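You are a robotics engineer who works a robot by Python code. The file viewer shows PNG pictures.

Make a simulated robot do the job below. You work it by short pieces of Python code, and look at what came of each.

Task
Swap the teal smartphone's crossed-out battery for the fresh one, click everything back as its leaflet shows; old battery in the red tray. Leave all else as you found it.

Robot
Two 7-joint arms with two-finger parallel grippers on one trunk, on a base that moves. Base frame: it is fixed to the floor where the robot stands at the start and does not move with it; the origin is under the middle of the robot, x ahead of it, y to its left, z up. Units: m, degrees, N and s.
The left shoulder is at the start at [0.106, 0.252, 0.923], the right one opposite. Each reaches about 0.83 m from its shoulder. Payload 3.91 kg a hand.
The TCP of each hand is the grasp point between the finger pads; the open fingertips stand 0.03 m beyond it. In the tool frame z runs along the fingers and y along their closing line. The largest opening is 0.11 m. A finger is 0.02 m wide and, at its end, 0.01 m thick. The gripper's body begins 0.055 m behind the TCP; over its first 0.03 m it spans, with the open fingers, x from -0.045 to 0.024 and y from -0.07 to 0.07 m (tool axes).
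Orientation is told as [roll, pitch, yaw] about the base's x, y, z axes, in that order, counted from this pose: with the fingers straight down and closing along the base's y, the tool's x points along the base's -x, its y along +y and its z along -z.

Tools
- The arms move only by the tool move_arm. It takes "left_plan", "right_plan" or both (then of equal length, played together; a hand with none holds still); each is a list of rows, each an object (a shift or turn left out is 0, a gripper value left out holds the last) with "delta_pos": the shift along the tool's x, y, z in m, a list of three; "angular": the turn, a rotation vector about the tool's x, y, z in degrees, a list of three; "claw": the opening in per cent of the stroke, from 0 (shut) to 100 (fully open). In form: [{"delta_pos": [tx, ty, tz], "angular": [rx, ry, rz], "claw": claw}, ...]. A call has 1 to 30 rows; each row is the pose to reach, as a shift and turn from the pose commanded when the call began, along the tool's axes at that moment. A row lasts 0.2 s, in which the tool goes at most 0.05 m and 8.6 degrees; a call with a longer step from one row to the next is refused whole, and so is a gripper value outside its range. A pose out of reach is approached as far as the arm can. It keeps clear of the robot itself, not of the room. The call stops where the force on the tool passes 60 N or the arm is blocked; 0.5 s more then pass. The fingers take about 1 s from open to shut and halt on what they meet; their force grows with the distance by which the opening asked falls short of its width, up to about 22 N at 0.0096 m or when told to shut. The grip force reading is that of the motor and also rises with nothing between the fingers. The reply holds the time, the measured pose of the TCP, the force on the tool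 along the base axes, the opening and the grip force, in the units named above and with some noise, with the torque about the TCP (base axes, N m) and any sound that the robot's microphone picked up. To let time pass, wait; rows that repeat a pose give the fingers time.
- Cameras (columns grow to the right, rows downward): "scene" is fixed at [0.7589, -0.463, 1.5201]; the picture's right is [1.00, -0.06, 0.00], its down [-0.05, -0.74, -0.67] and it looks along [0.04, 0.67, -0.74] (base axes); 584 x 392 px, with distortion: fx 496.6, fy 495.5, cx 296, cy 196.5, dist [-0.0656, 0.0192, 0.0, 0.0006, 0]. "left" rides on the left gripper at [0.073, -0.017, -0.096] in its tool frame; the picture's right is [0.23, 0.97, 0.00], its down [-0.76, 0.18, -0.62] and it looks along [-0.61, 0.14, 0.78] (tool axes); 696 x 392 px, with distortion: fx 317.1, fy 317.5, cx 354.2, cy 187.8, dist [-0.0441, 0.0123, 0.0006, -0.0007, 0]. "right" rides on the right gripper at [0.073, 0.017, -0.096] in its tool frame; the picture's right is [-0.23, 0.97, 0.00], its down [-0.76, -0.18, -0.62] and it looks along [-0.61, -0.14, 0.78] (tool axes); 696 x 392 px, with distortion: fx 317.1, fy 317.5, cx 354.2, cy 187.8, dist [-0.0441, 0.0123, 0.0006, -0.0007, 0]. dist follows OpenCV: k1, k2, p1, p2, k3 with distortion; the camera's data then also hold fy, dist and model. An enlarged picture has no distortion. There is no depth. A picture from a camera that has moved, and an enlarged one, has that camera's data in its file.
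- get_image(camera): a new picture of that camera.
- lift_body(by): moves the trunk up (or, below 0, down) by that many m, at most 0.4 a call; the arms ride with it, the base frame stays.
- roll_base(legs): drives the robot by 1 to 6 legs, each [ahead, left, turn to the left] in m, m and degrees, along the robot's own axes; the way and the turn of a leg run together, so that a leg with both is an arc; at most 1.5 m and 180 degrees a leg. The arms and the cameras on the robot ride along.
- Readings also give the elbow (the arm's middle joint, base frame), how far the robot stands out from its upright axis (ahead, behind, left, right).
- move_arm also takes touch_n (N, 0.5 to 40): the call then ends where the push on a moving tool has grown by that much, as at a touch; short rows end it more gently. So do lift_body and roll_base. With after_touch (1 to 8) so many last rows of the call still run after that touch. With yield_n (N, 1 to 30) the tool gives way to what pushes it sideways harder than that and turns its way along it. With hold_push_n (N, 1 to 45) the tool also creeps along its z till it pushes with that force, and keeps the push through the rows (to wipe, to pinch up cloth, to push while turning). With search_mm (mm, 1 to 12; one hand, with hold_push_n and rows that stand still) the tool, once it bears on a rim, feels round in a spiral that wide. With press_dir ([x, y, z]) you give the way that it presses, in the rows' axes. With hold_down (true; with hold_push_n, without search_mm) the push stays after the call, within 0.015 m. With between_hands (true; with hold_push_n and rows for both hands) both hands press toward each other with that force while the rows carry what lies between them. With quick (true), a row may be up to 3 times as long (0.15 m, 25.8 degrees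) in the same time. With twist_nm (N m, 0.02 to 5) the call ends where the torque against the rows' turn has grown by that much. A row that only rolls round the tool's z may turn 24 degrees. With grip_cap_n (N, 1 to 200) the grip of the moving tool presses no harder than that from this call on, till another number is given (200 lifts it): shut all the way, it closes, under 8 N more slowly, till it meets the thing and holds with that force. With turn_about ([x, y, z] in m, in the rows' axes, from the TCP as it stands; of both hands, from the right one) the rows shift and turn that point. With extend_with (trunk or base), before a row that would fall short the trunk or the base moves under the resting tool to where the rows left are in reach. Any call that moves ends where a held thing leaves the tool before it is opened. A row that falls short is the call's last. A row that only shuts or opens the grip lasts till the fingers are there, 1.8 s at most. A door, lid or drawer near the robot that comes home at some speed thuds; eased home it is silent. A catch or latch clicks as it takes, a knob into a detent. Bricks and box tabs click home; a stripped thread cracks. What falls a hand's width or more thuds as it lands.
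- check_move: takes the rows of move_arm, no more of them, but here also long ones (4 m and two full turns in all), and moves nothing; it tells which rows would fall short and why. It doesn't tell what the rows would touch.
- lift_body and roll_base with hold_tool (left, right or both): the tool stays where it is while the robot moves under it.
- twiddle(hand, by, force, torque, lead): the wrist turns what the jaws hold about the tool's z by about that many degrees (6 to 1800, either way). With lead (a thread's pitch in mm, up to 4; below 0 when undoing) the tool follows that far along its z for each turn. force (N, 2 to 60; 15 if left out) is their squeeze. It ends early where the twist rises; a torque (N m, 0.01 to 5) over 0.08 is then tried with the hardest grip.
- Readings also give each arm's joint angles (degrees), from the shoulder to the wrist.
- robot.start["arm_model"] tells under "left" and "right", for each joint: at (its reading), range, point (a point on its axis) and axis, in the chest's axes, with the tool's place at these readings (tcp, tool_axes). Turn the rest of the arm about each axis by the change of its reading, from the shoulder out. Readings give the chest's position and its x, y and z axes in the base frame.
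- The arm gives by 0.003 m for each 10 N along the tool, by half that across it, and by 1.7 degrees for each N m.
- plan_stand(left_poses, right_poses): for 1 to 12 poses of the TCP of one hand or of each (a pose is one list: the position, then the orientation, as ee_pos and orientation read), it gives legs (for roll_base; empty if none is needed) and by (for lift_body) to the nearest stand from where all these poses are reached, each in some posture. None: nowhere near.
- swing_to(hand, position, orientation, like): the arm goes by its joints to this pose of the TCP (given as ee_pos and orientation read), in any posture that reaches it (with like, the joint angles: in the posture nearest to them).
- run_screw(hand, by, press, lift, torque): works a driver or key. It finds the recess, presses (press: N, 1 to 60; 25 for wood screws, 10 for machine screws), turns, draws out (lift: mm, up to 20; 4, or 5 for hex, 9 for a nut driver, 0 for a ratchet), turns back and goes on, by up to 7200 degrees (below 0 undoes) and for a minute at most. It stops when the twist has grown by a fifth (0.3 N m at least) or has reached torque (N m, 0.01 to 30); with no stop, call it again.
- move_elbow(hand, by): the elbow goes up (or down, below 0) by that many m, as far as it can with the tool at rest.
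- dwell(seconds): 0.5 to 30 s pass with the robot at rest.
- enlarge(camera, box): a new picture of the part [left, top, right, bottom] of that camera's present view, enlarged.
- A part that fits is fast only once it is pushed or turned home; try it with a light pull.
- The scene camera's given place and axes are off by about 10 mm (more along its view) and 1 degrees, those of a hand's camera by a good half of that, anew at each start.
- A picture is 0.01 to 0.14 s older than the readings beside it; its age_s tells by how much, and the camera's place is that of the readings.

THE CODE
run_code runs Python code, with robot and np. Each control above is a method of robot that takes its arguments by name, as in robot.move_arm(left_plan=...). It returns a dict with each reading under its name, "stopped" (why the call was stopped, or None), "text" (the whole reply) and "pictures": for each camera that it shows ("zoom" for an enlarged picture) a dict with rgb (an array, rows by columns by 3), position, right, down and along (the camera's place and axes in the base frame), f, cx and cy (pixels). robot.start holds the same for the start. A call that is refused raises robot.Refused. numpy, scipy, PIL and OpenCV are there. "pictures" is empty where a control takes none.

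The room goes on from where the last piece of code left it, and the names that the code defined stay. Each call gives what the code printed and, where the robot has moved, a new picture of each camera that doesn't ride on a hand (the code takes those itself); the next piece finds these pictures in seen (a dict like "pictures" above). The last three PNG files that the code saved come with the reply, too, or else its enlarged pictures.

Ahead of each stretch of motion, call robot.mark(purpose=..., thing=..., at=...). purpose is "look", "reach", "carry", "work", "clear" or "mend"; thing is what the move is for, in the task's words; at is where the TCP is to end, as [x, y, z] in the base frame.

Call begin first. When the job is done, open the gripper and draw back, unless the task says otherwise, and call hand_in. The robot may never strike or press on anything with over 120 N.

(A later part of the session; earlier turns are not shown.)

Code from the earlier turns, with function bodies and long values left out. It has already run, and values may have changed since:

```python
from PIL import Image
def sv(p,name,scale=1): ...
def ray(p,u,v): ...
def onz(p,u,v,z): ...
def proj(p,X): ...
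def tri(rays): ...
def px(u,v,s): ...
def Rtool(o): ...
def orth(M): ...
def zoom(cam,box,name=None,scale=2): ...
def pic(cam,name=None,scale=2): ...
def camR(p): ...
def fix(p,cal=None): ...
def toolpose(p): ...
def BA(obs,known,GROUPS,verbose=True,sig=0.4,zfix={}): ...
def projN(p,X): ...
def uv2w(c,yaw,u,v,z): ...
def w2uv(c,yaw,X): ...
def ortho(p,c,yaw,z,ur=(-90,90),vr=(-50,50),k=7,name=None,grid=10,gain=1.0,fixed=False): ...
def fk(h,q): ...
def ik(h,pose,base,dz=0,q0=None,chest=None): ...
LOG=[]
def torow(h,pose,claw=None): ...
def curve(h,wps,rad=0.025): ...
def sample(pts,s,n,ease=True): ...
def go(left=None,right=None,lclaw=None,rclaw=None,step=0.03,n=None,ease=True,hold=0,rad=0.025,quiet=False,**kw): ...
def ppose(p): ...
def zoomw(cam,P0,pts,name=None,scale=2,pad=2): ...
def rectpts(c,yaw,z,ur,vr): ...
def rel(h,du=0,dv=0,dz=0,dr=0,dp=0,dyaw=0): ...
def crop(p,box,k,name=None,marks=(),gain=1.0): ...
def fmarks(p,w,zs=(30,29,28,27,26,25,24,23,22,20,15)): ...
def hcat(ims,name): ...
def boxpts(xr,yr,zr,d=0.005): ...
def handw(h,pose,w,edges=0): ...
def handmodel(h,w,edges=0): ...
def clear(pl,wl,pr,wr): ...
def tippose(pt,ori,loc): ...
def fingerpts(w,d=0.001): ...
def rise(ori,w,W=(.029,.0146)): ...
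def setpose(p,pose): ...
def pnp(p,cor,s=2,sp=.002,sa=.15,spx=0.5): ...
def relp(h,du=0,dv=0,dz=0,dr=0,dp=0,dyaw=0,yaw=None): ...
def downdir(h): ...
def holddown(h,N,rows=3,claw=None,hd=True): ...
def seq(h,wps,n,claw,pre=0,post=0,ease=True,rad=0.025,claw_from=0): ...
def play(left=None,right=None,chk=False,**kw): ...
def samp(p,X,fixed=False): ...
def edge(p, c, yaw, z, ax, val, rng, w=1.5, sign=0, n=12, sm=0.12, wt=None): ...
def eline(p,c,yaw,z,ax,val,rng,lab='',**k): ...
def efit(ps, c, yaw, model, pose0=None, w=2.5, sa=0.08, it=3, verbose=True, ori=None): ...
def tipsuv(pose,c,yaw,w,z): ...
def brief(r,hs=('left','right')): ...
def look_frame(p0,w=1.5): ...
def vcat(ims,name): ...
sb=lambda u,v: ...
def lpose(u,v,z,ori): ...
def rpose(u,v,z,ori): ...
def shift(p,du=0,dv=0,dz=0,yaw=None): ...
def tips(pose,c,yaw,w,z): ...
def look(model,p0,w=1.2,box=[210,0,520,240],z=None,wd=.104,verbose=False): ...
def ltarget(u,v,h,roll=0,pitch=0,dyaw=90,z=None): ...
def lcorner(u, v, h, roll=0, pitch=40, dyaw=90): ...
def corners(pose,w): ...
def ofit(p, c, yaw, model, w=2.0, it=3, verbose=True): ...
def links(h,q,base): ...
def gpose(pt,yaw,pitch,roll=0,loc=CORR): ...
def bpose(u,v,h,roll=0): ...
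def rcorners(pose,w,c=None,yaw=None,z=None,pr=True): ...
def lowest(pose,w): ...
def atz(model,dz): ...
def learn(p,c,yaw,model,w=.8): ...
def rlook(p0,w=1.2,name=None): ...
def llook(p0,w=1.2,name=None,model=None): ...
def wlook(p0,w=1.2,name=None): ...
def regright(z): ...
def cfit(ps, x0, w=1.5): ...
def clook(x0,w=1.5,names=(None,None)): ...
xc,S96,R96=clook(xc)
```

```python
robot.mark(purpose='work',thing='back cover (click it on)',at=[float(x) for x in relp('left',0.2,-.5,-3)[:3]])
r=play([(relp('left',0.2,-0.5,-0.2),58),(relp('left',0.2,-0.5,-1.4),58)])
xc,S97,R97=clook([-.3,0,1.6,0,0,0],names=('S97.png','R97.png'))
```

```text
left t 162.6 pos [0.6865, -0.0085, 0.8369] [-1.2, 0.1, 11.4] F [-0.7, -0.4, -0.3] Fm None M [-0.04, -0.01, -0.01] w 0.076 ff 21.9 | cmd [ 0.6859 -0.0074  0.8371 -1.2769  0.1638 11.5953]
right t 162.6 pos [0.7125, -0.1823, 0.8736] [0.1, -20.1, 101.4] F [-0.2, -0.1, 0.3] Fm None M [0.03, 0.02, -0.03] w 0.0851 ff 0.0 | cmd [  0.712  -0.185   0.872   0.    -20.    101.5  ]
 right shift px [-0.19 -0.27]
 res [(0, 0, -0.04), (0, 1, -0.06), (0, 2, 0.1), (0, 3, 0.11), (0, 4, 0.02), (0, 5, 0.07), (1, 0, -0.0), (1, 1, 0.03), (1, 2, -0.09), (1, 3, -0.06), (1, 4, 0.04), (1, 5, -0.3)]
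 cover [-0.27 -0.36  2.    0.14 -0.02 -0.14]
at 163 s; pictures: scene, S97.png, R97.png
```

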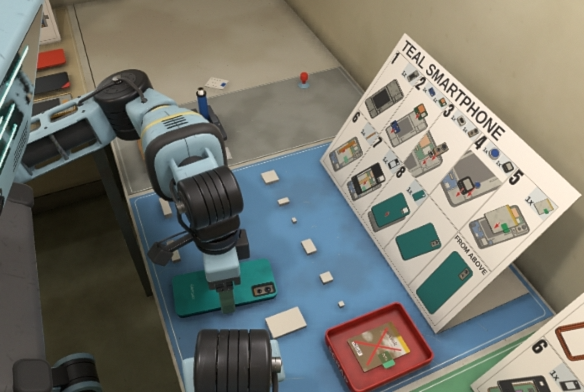

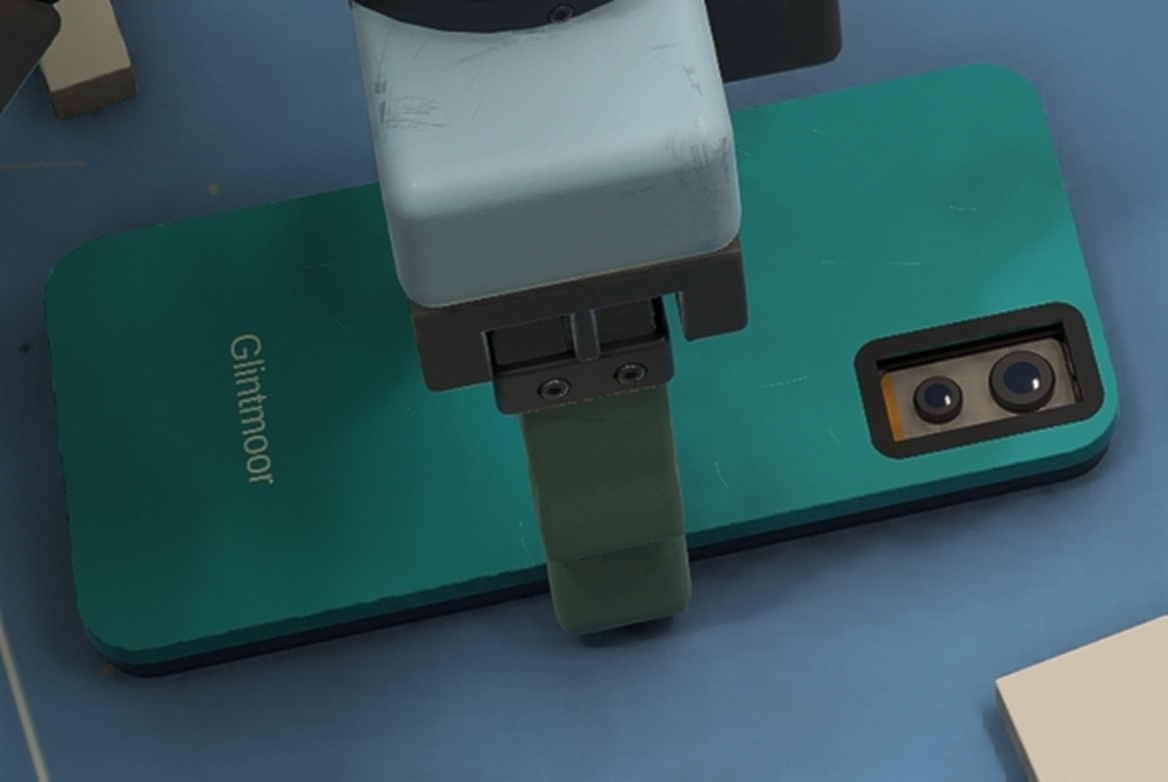

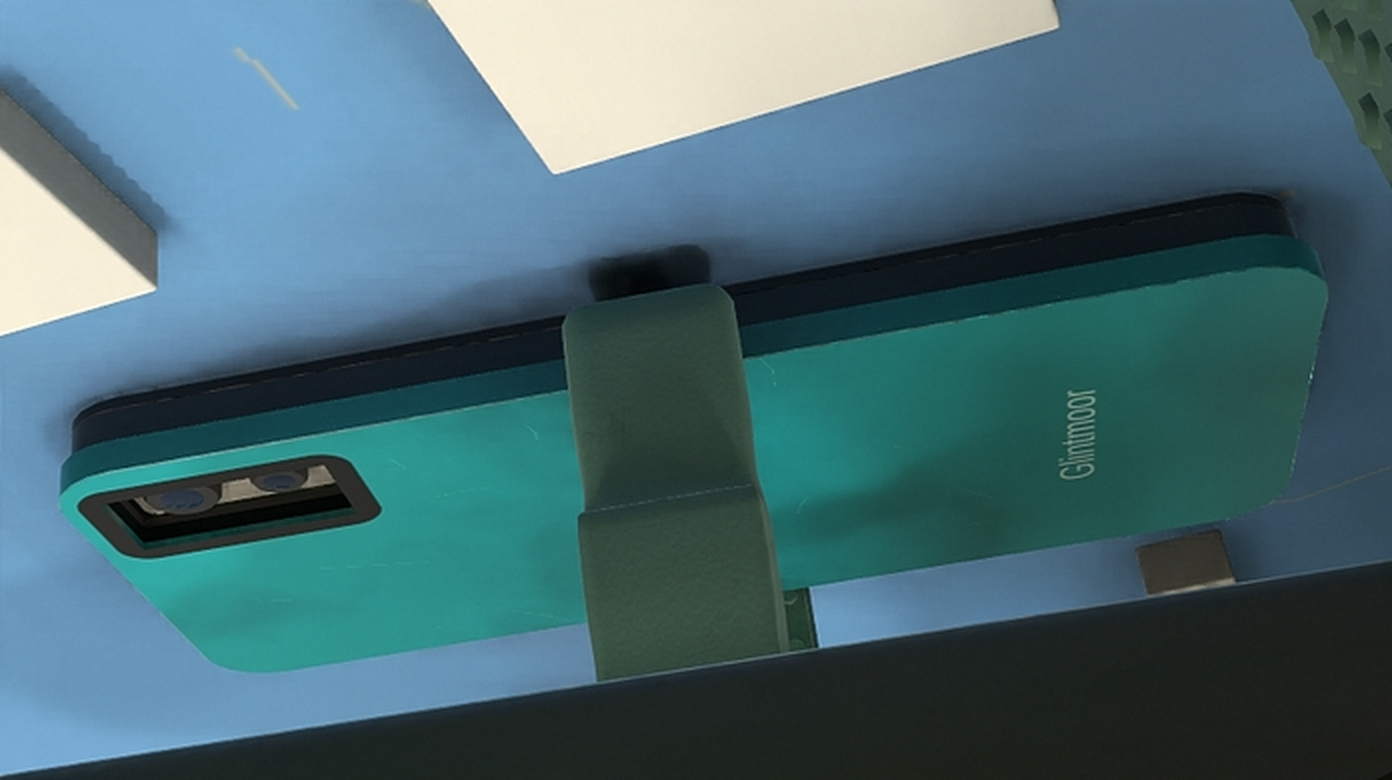

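```python
r=play(seq('left',[relp('left',0,0,-4.0)],4,58,ease=False,post=1))
xc,S98,R98=clook([-.2,-.25,0,0,0,0],names=('S98.png','R98.png'))
```

```text
left t 163.7 pos [0.6872, -0.0075, 0.8347] [-1.2, 0.1, 11.3] F [0.8, -0.1, 2.8] Fm None M [0.07, 0.02, 0.04] w 0.076 ff 21.4 | cmd [ 0.6859 -0.0074  0.8331 -1.2769  0.1638 11.5953]
right t 163.7 pos [0.7123, -0.1823, 0.8737] [0.1, -20.1, 101.4] F [-0.1, 0.6, -0.4] Fm None M [-0.02, 0.01, 0.01] w 0.0851 ff 0.1 | cmd [  0.712  -0.185   0.872   0.    -20.    101.5  ]
  >> ['heard: snap']
 right shift px [-0.8  -0.47]
 res [(0, 0, -0.04), (0, 1, -0.06), (0, 2, 0.1), (0, 3, 0.09), (0, 4, -0.0), (0, 5, 0.1), (1, 0, -0.0), (1, 1, 0.04), (1, 2, -0.07), (1, 3, -0.06), (1, 4, 0.02), (1, 5, -0.13)]
 cover [-0.26 -0.36 -0.44  0.16  0.02 -0.07]
at 164 s; pictures: scene, S98.png, R98.png
```

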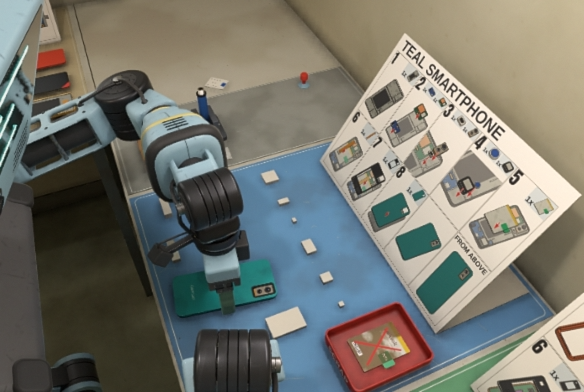

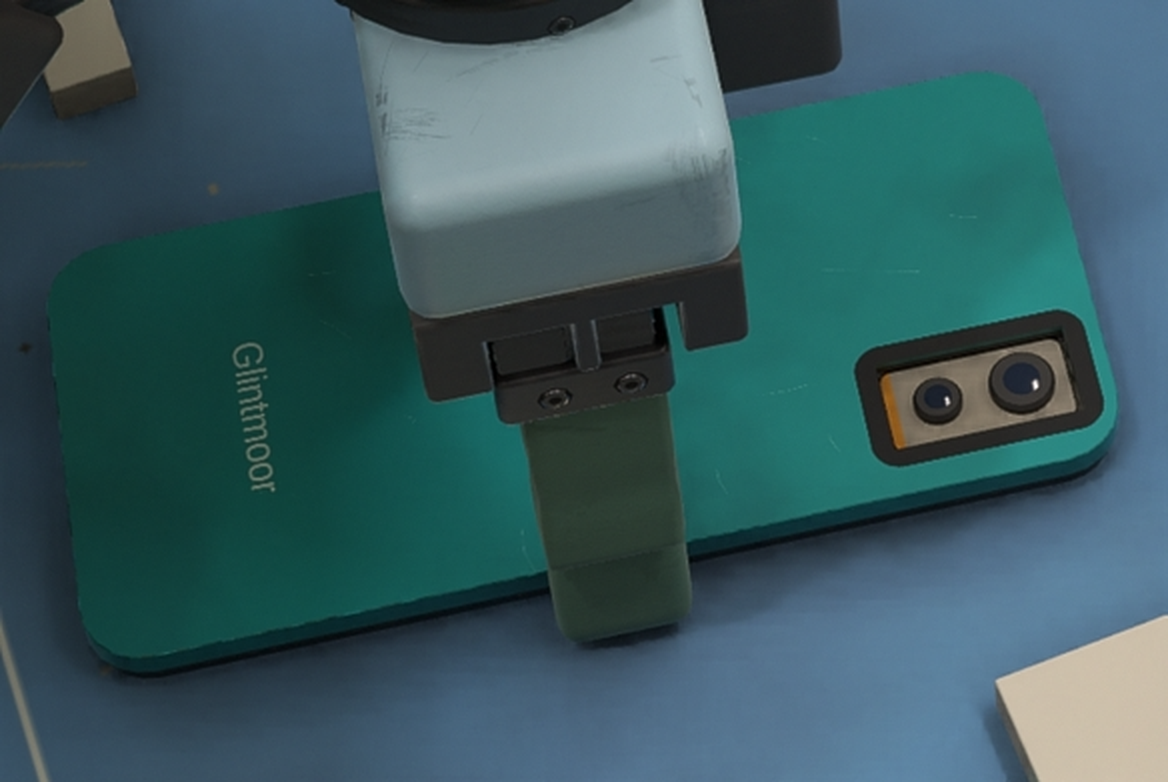

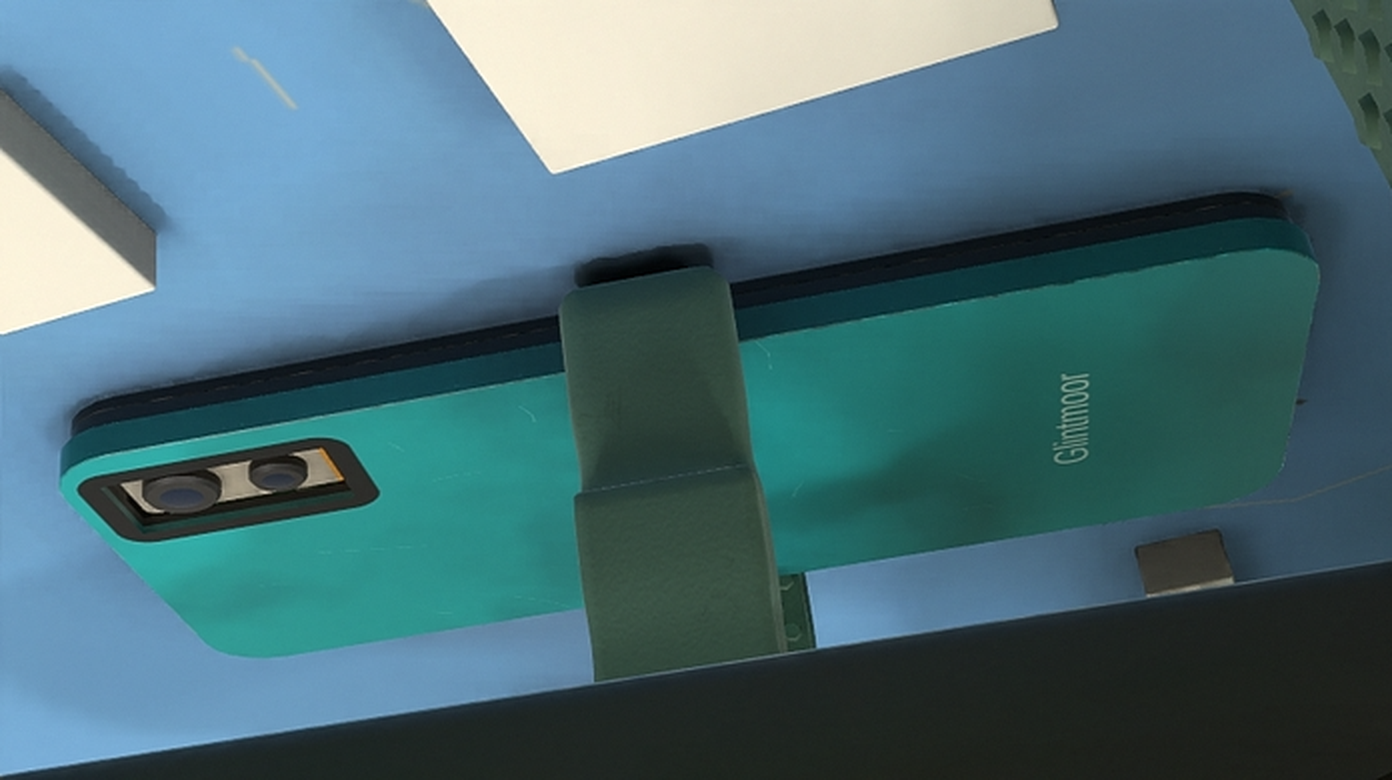

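```python
SEAT=relp('left',0,0,1.5); T=relp('left',0,0,3.6)
robot.mark(purpose='work',thing='back cover (light pull to check)',at=[float(x) for x in T[:3]])
r=play(seq('left',[T],2,58,post=2))
xc,S99,R99=clook([-.2,-.25,0,0,0,0],names=('S99.png','R99.png'))
```

```text
left t 164.6 pos [0.6869, -0.0078, 0.8349] [-1.2, 0.0, 11.3] F [0.8, 0.0, -0.8] Fm [0.29, 0.09, -1.4] M [0.01, 0.01, 0.0] w 0.076 ff 22.2 | cmd [ 0.6859 -0.0074  0.8367 -1.2769  0.1638 11.5953]
right t 164.6 pos [0.7125, -0.1823, 0.8736] [0.1, -20.1, 101.4] F [-1.2, -0.4, 0.3] Fm [-0.13, -0.02, 0.37] M [0.03, -0.01, -0.02] w 0.0851 ff 0.1 | cmd [  0.712  -0.185   0.872   0.    -20.    101.5  ]
 right shift px [ 0.16 -0.4 ]
 res [(0, 0, -0.06), (0, 1, -0.05), (0, 2, 0.1), (0, 3, 0.09), (0, 4, -0.06), (0, 5, 0.07), (1, 0, 0.01), (1, 1, 0.02), (1, 2, -0.07), (1, 3, -0.07), (1, 4, 0.06), (1, 5, -0.06)]
 cover [-0.32 -0.38  1.06  0.05  0.03 -0.18]
at 165 s; pictures: scene, S99.png, R99.png
```

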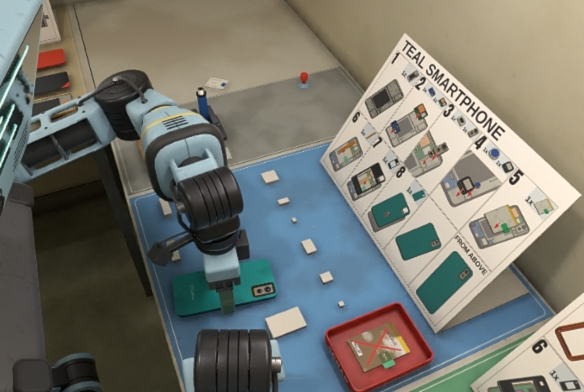

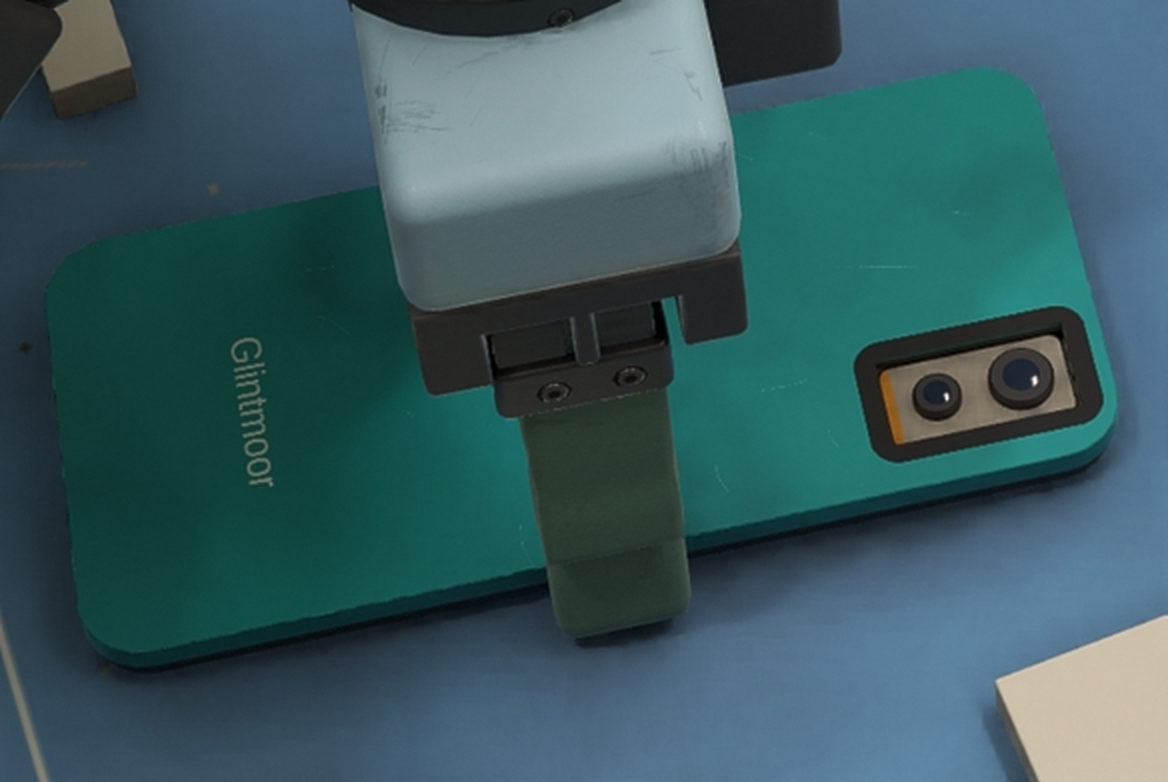

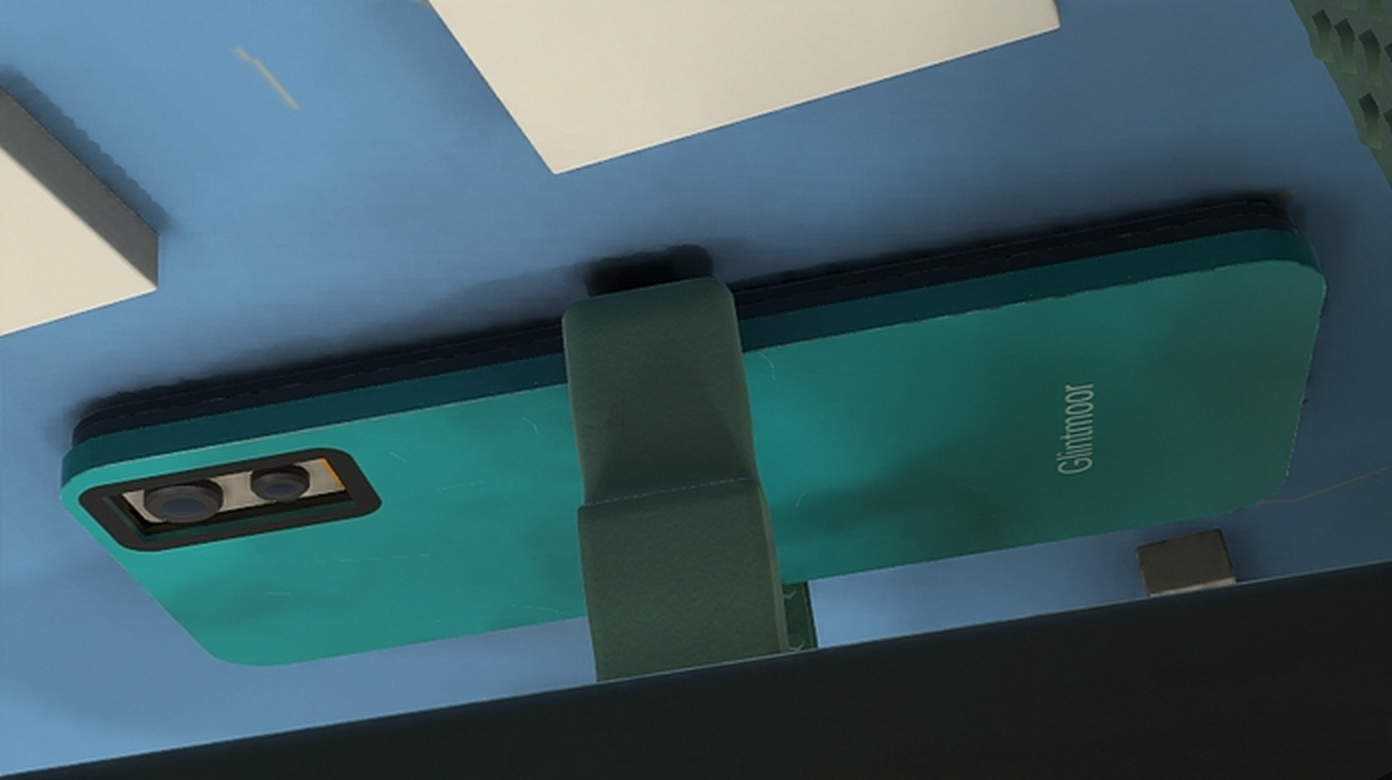

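```python
T=np.array([0.625,0.10,0.94,0,0,15.])
robot.mark(purpose='clear',thing='teal smartphone',at=[float(x) for x in T[:3]])
S_=shift(SEAT,0,0,-.3)
r=play([(S_,58),(S_,58),(S_,88)])
Lw=seq('left',[rel('left',dz=35),T],7,88,rad=.02)
print(robot.check_move(left_plan=[torow('left',p,c) for p,c in Lw])['text'])
r=play(Lw); print(r['left_elbow'])
xc,S100,R100=clook([-.2,-.25,0,0,0,0],names=('S100.png','R100.png'))
Sf=pic('scene')
vcat([Image.fromarray(robot.start['pictures']['scene']['rgb']).resize((1168,784),Image.BICUBIC),Image.fromarray(Sf['rgb']).resize((1168,784),Image.BICUBIC)],'cmp.png')
print([(x['time'],[l for l in x['text'].split('\n') if 'heard' in l]) for x in LOG if 'heard' in x['text']])
```

```text
left t 165.7 pos [0.686, -0.0078, 0.8351] [-1.2, 0.1, 11.3] F [-0.9, -0.2, -0.1] Fm [0.03, -0.57, 0.43] M [0.0, -0.02, 0.02] w 0.0967 ff 0.1 | cmd [ 0.6859 -0.0074  0.8343 -1.2769  0.1638 11.5953]
right t 165.7 pos [0.7125, -0.1823, 0.8735] [0.1, -20.1, 101.4] F [0.2, -0.3, -0.2] Fm [0.07, 0.0, -0.31] M [-0.02, -0.01, -0.02] w 0.0851 ff 0.0 | cmd [  0.712  -0.185   0.872   0.    -20.    101.5  ]
every row is in reach
left t 167.6 pos [0.6242, 0.1003, 0.9393] [-0.2, 0.1, 14.7] F [-0.6, 0.4, -0.6] Fm None M [-0.02, 0.0, -0.02] w 0.0967 ff 0.1 | cmd [ 0.625  0.1    0.94   0.     0.    15.   ]
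right t 167.6 pos [0.7127, -0.1824, 0.8735] [0.1, -20.1, 101.4] F [-0.2, -0.4, 0.2] Fm None M [0.01, 0.0, 0.01] w 0.0851 ff 0.0 | cmd [  0.712  -0.185   0.872   0.    -20.    101.5  ]
[0.4478, 0.3342, 1.0386]
 right shift px [ 0.91 -0.03]
 res [(0, 0, -0.05), (0, 1, -0.02), (0, 2, 0.09), (0, 3, 0.07), (0, 4, -0.04), (0, 5, 0.08), (1, 0, 0.01), (1, 1, 0.0), (1, 2, -0.07), (1, 3, -0.08), (1, 4, 0.08), (1, 5, -0.12)]
 cover [-0.27 -1.02 -0.5   0.15 -0.02 -0.12]
[(20.1, ['heard: pop']), (60.9, ['heard: pop']), (99.1, ['heard: pop']), (124.9, ['heard: snap']), (146.4, ['heard: snap']), (163.7, ['heard: snap'])]
at 168 s; pictures: scene, S100.png, R100.png, cmp.png
```

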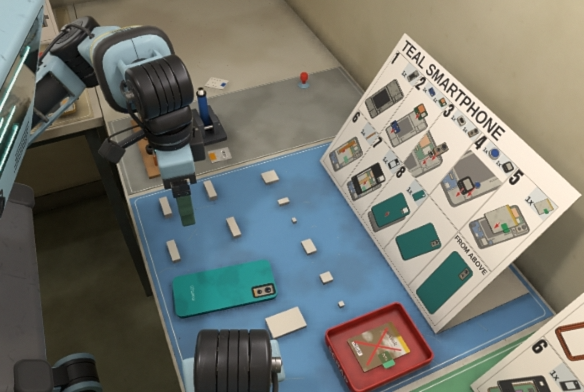

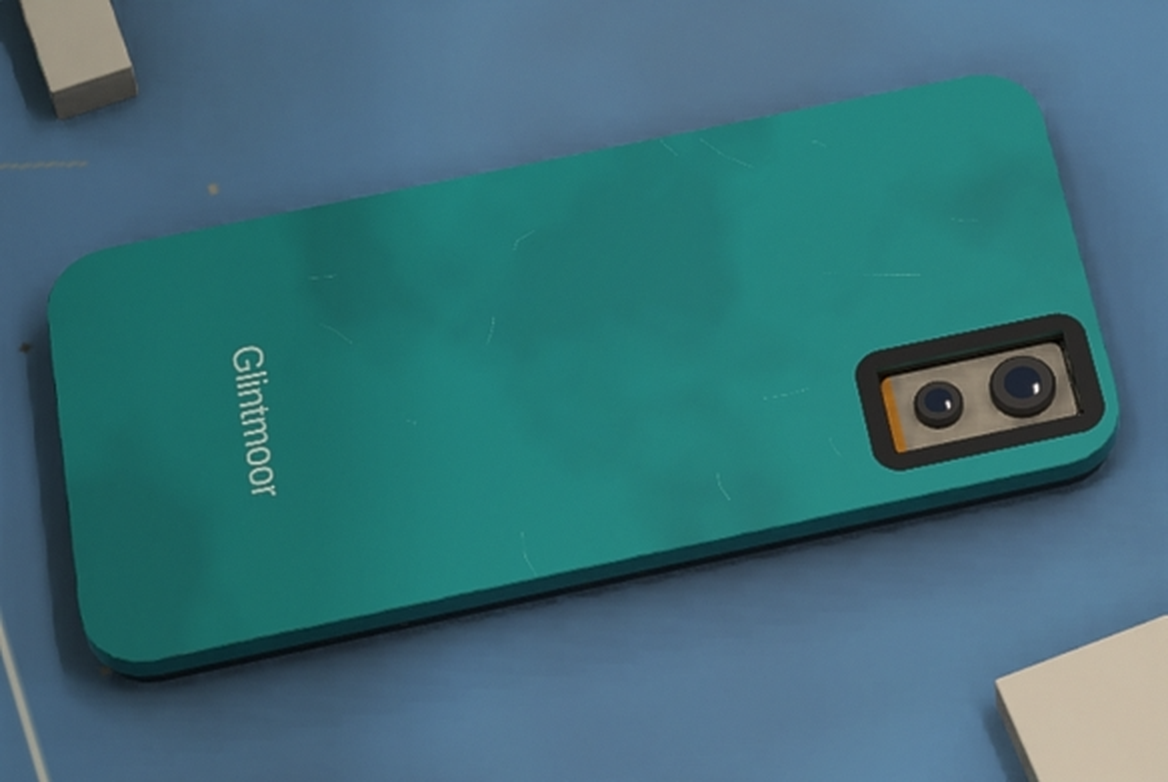

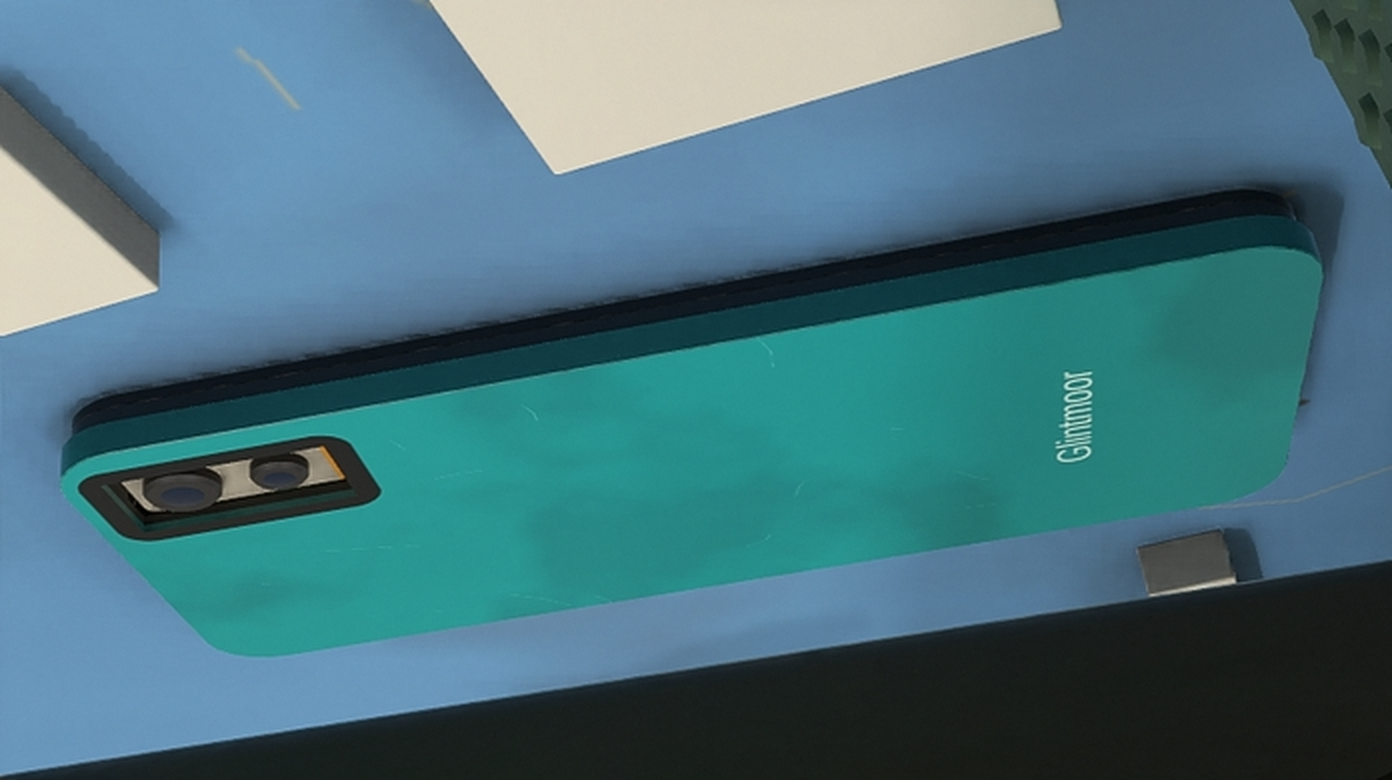

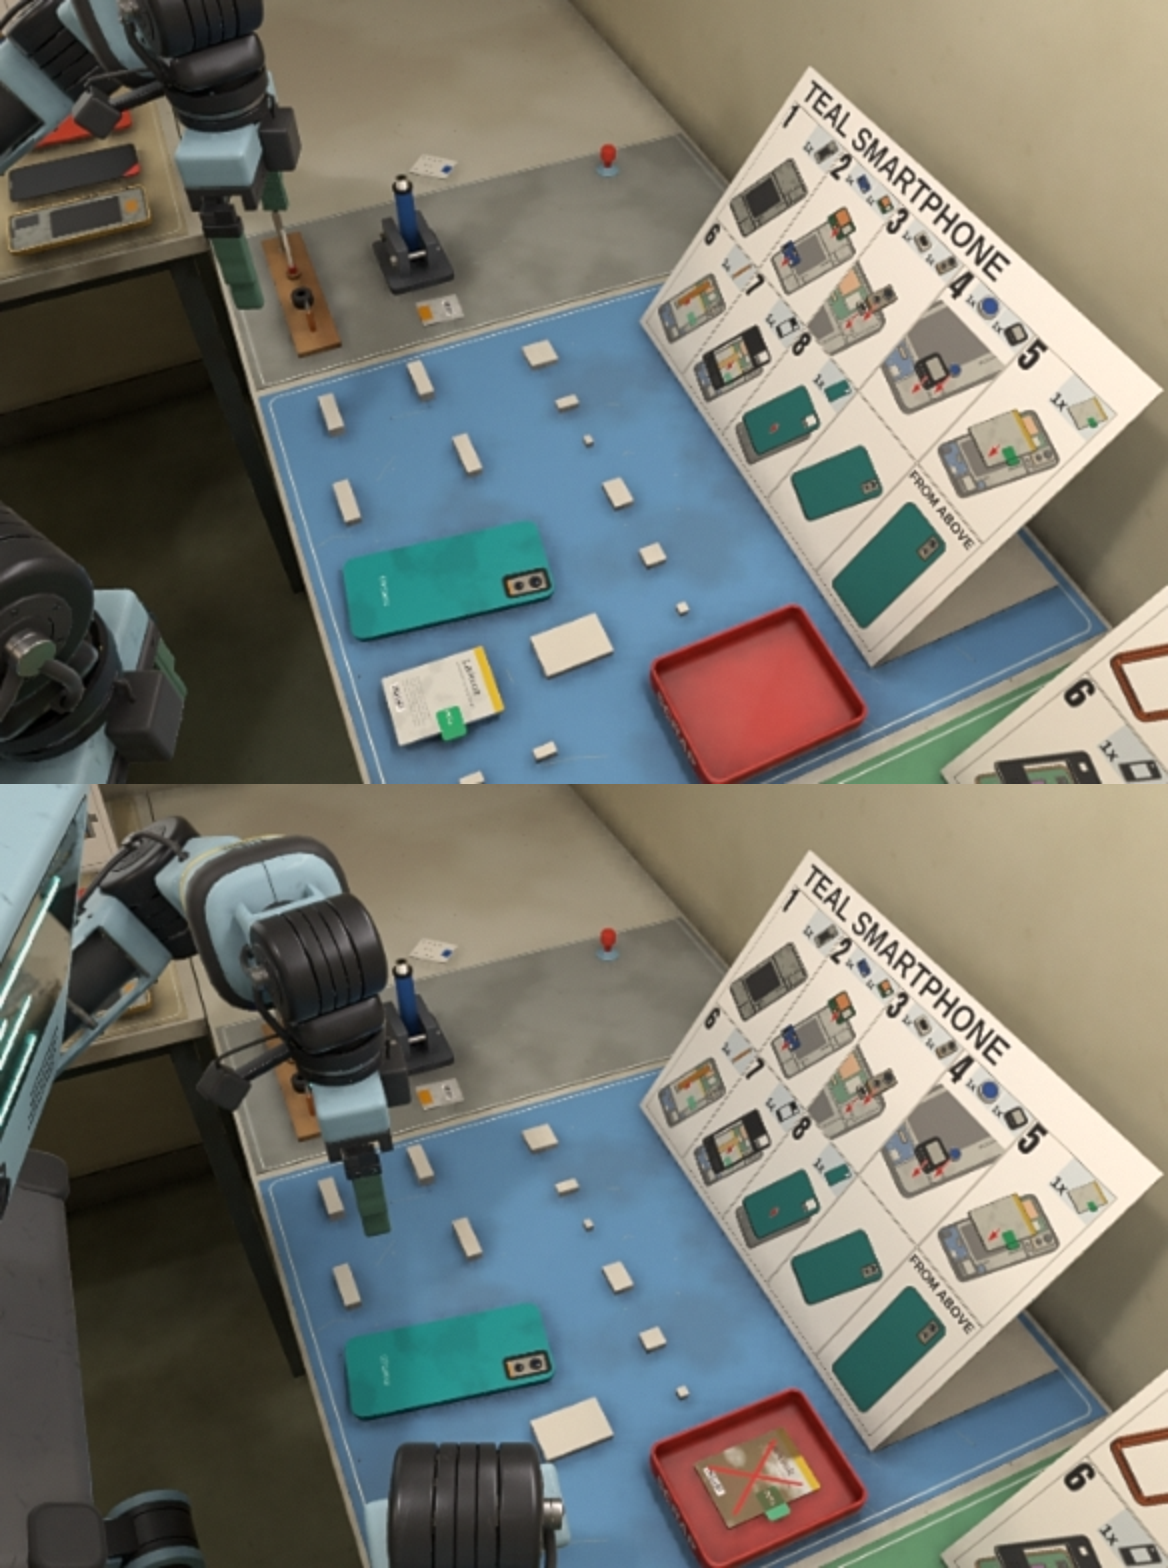

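```python
a=pic('left','La.png')
z=zoom('scene',[100,90,200,190],'Sz.png')
s0=dict(robot.start['pictures']['scene']); crop(s0,(100,70,200,190),7,'S0c.png')
```

```text
at 168 s; pictures: La.png, Sz.png, S0c.png
```

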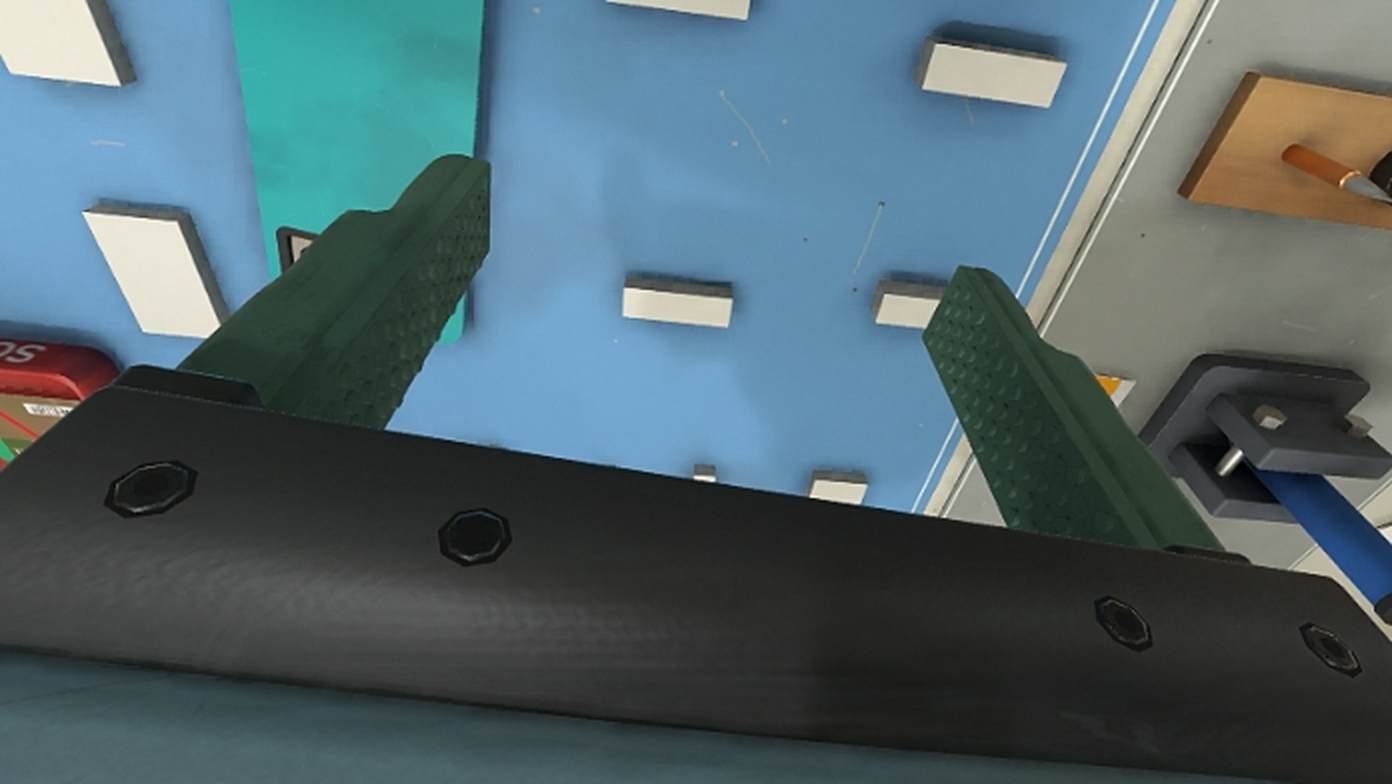

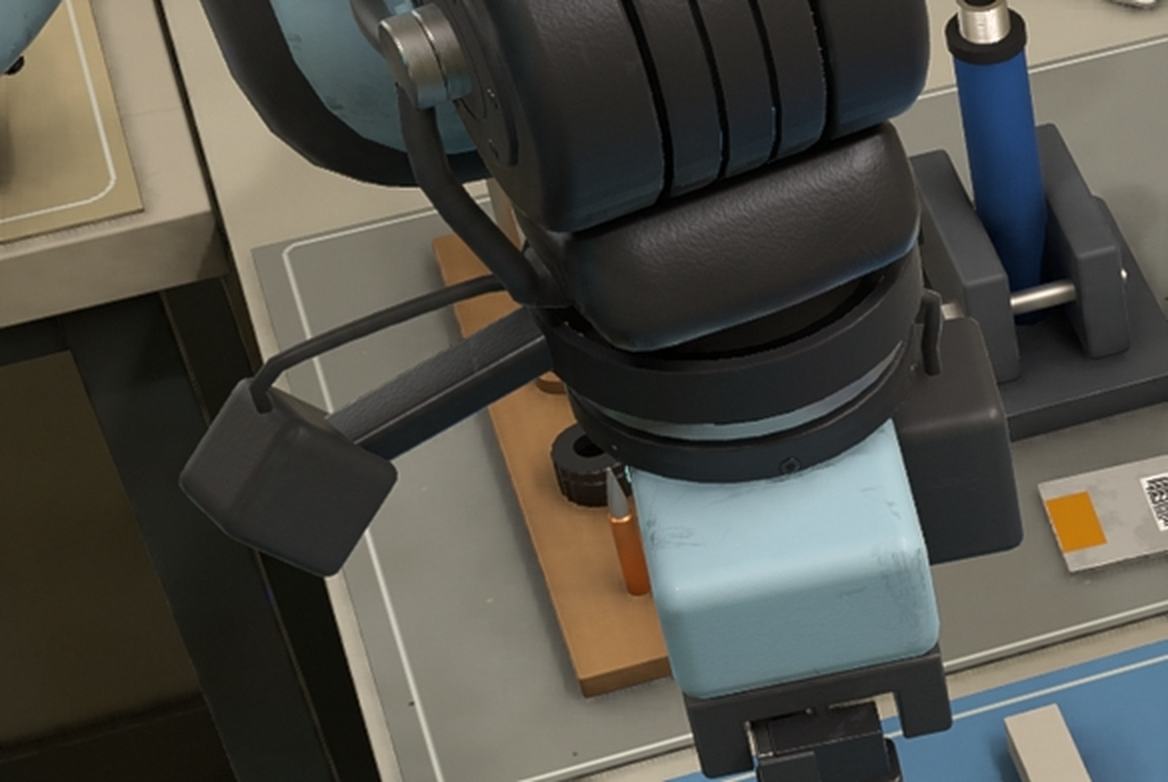

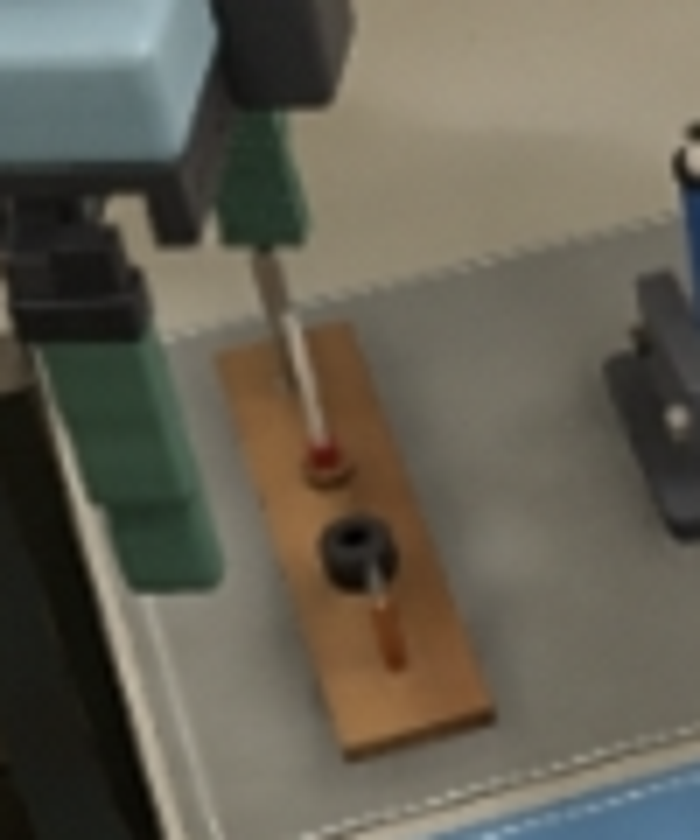

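Request:
hand_in()

```text
Handed in.
```

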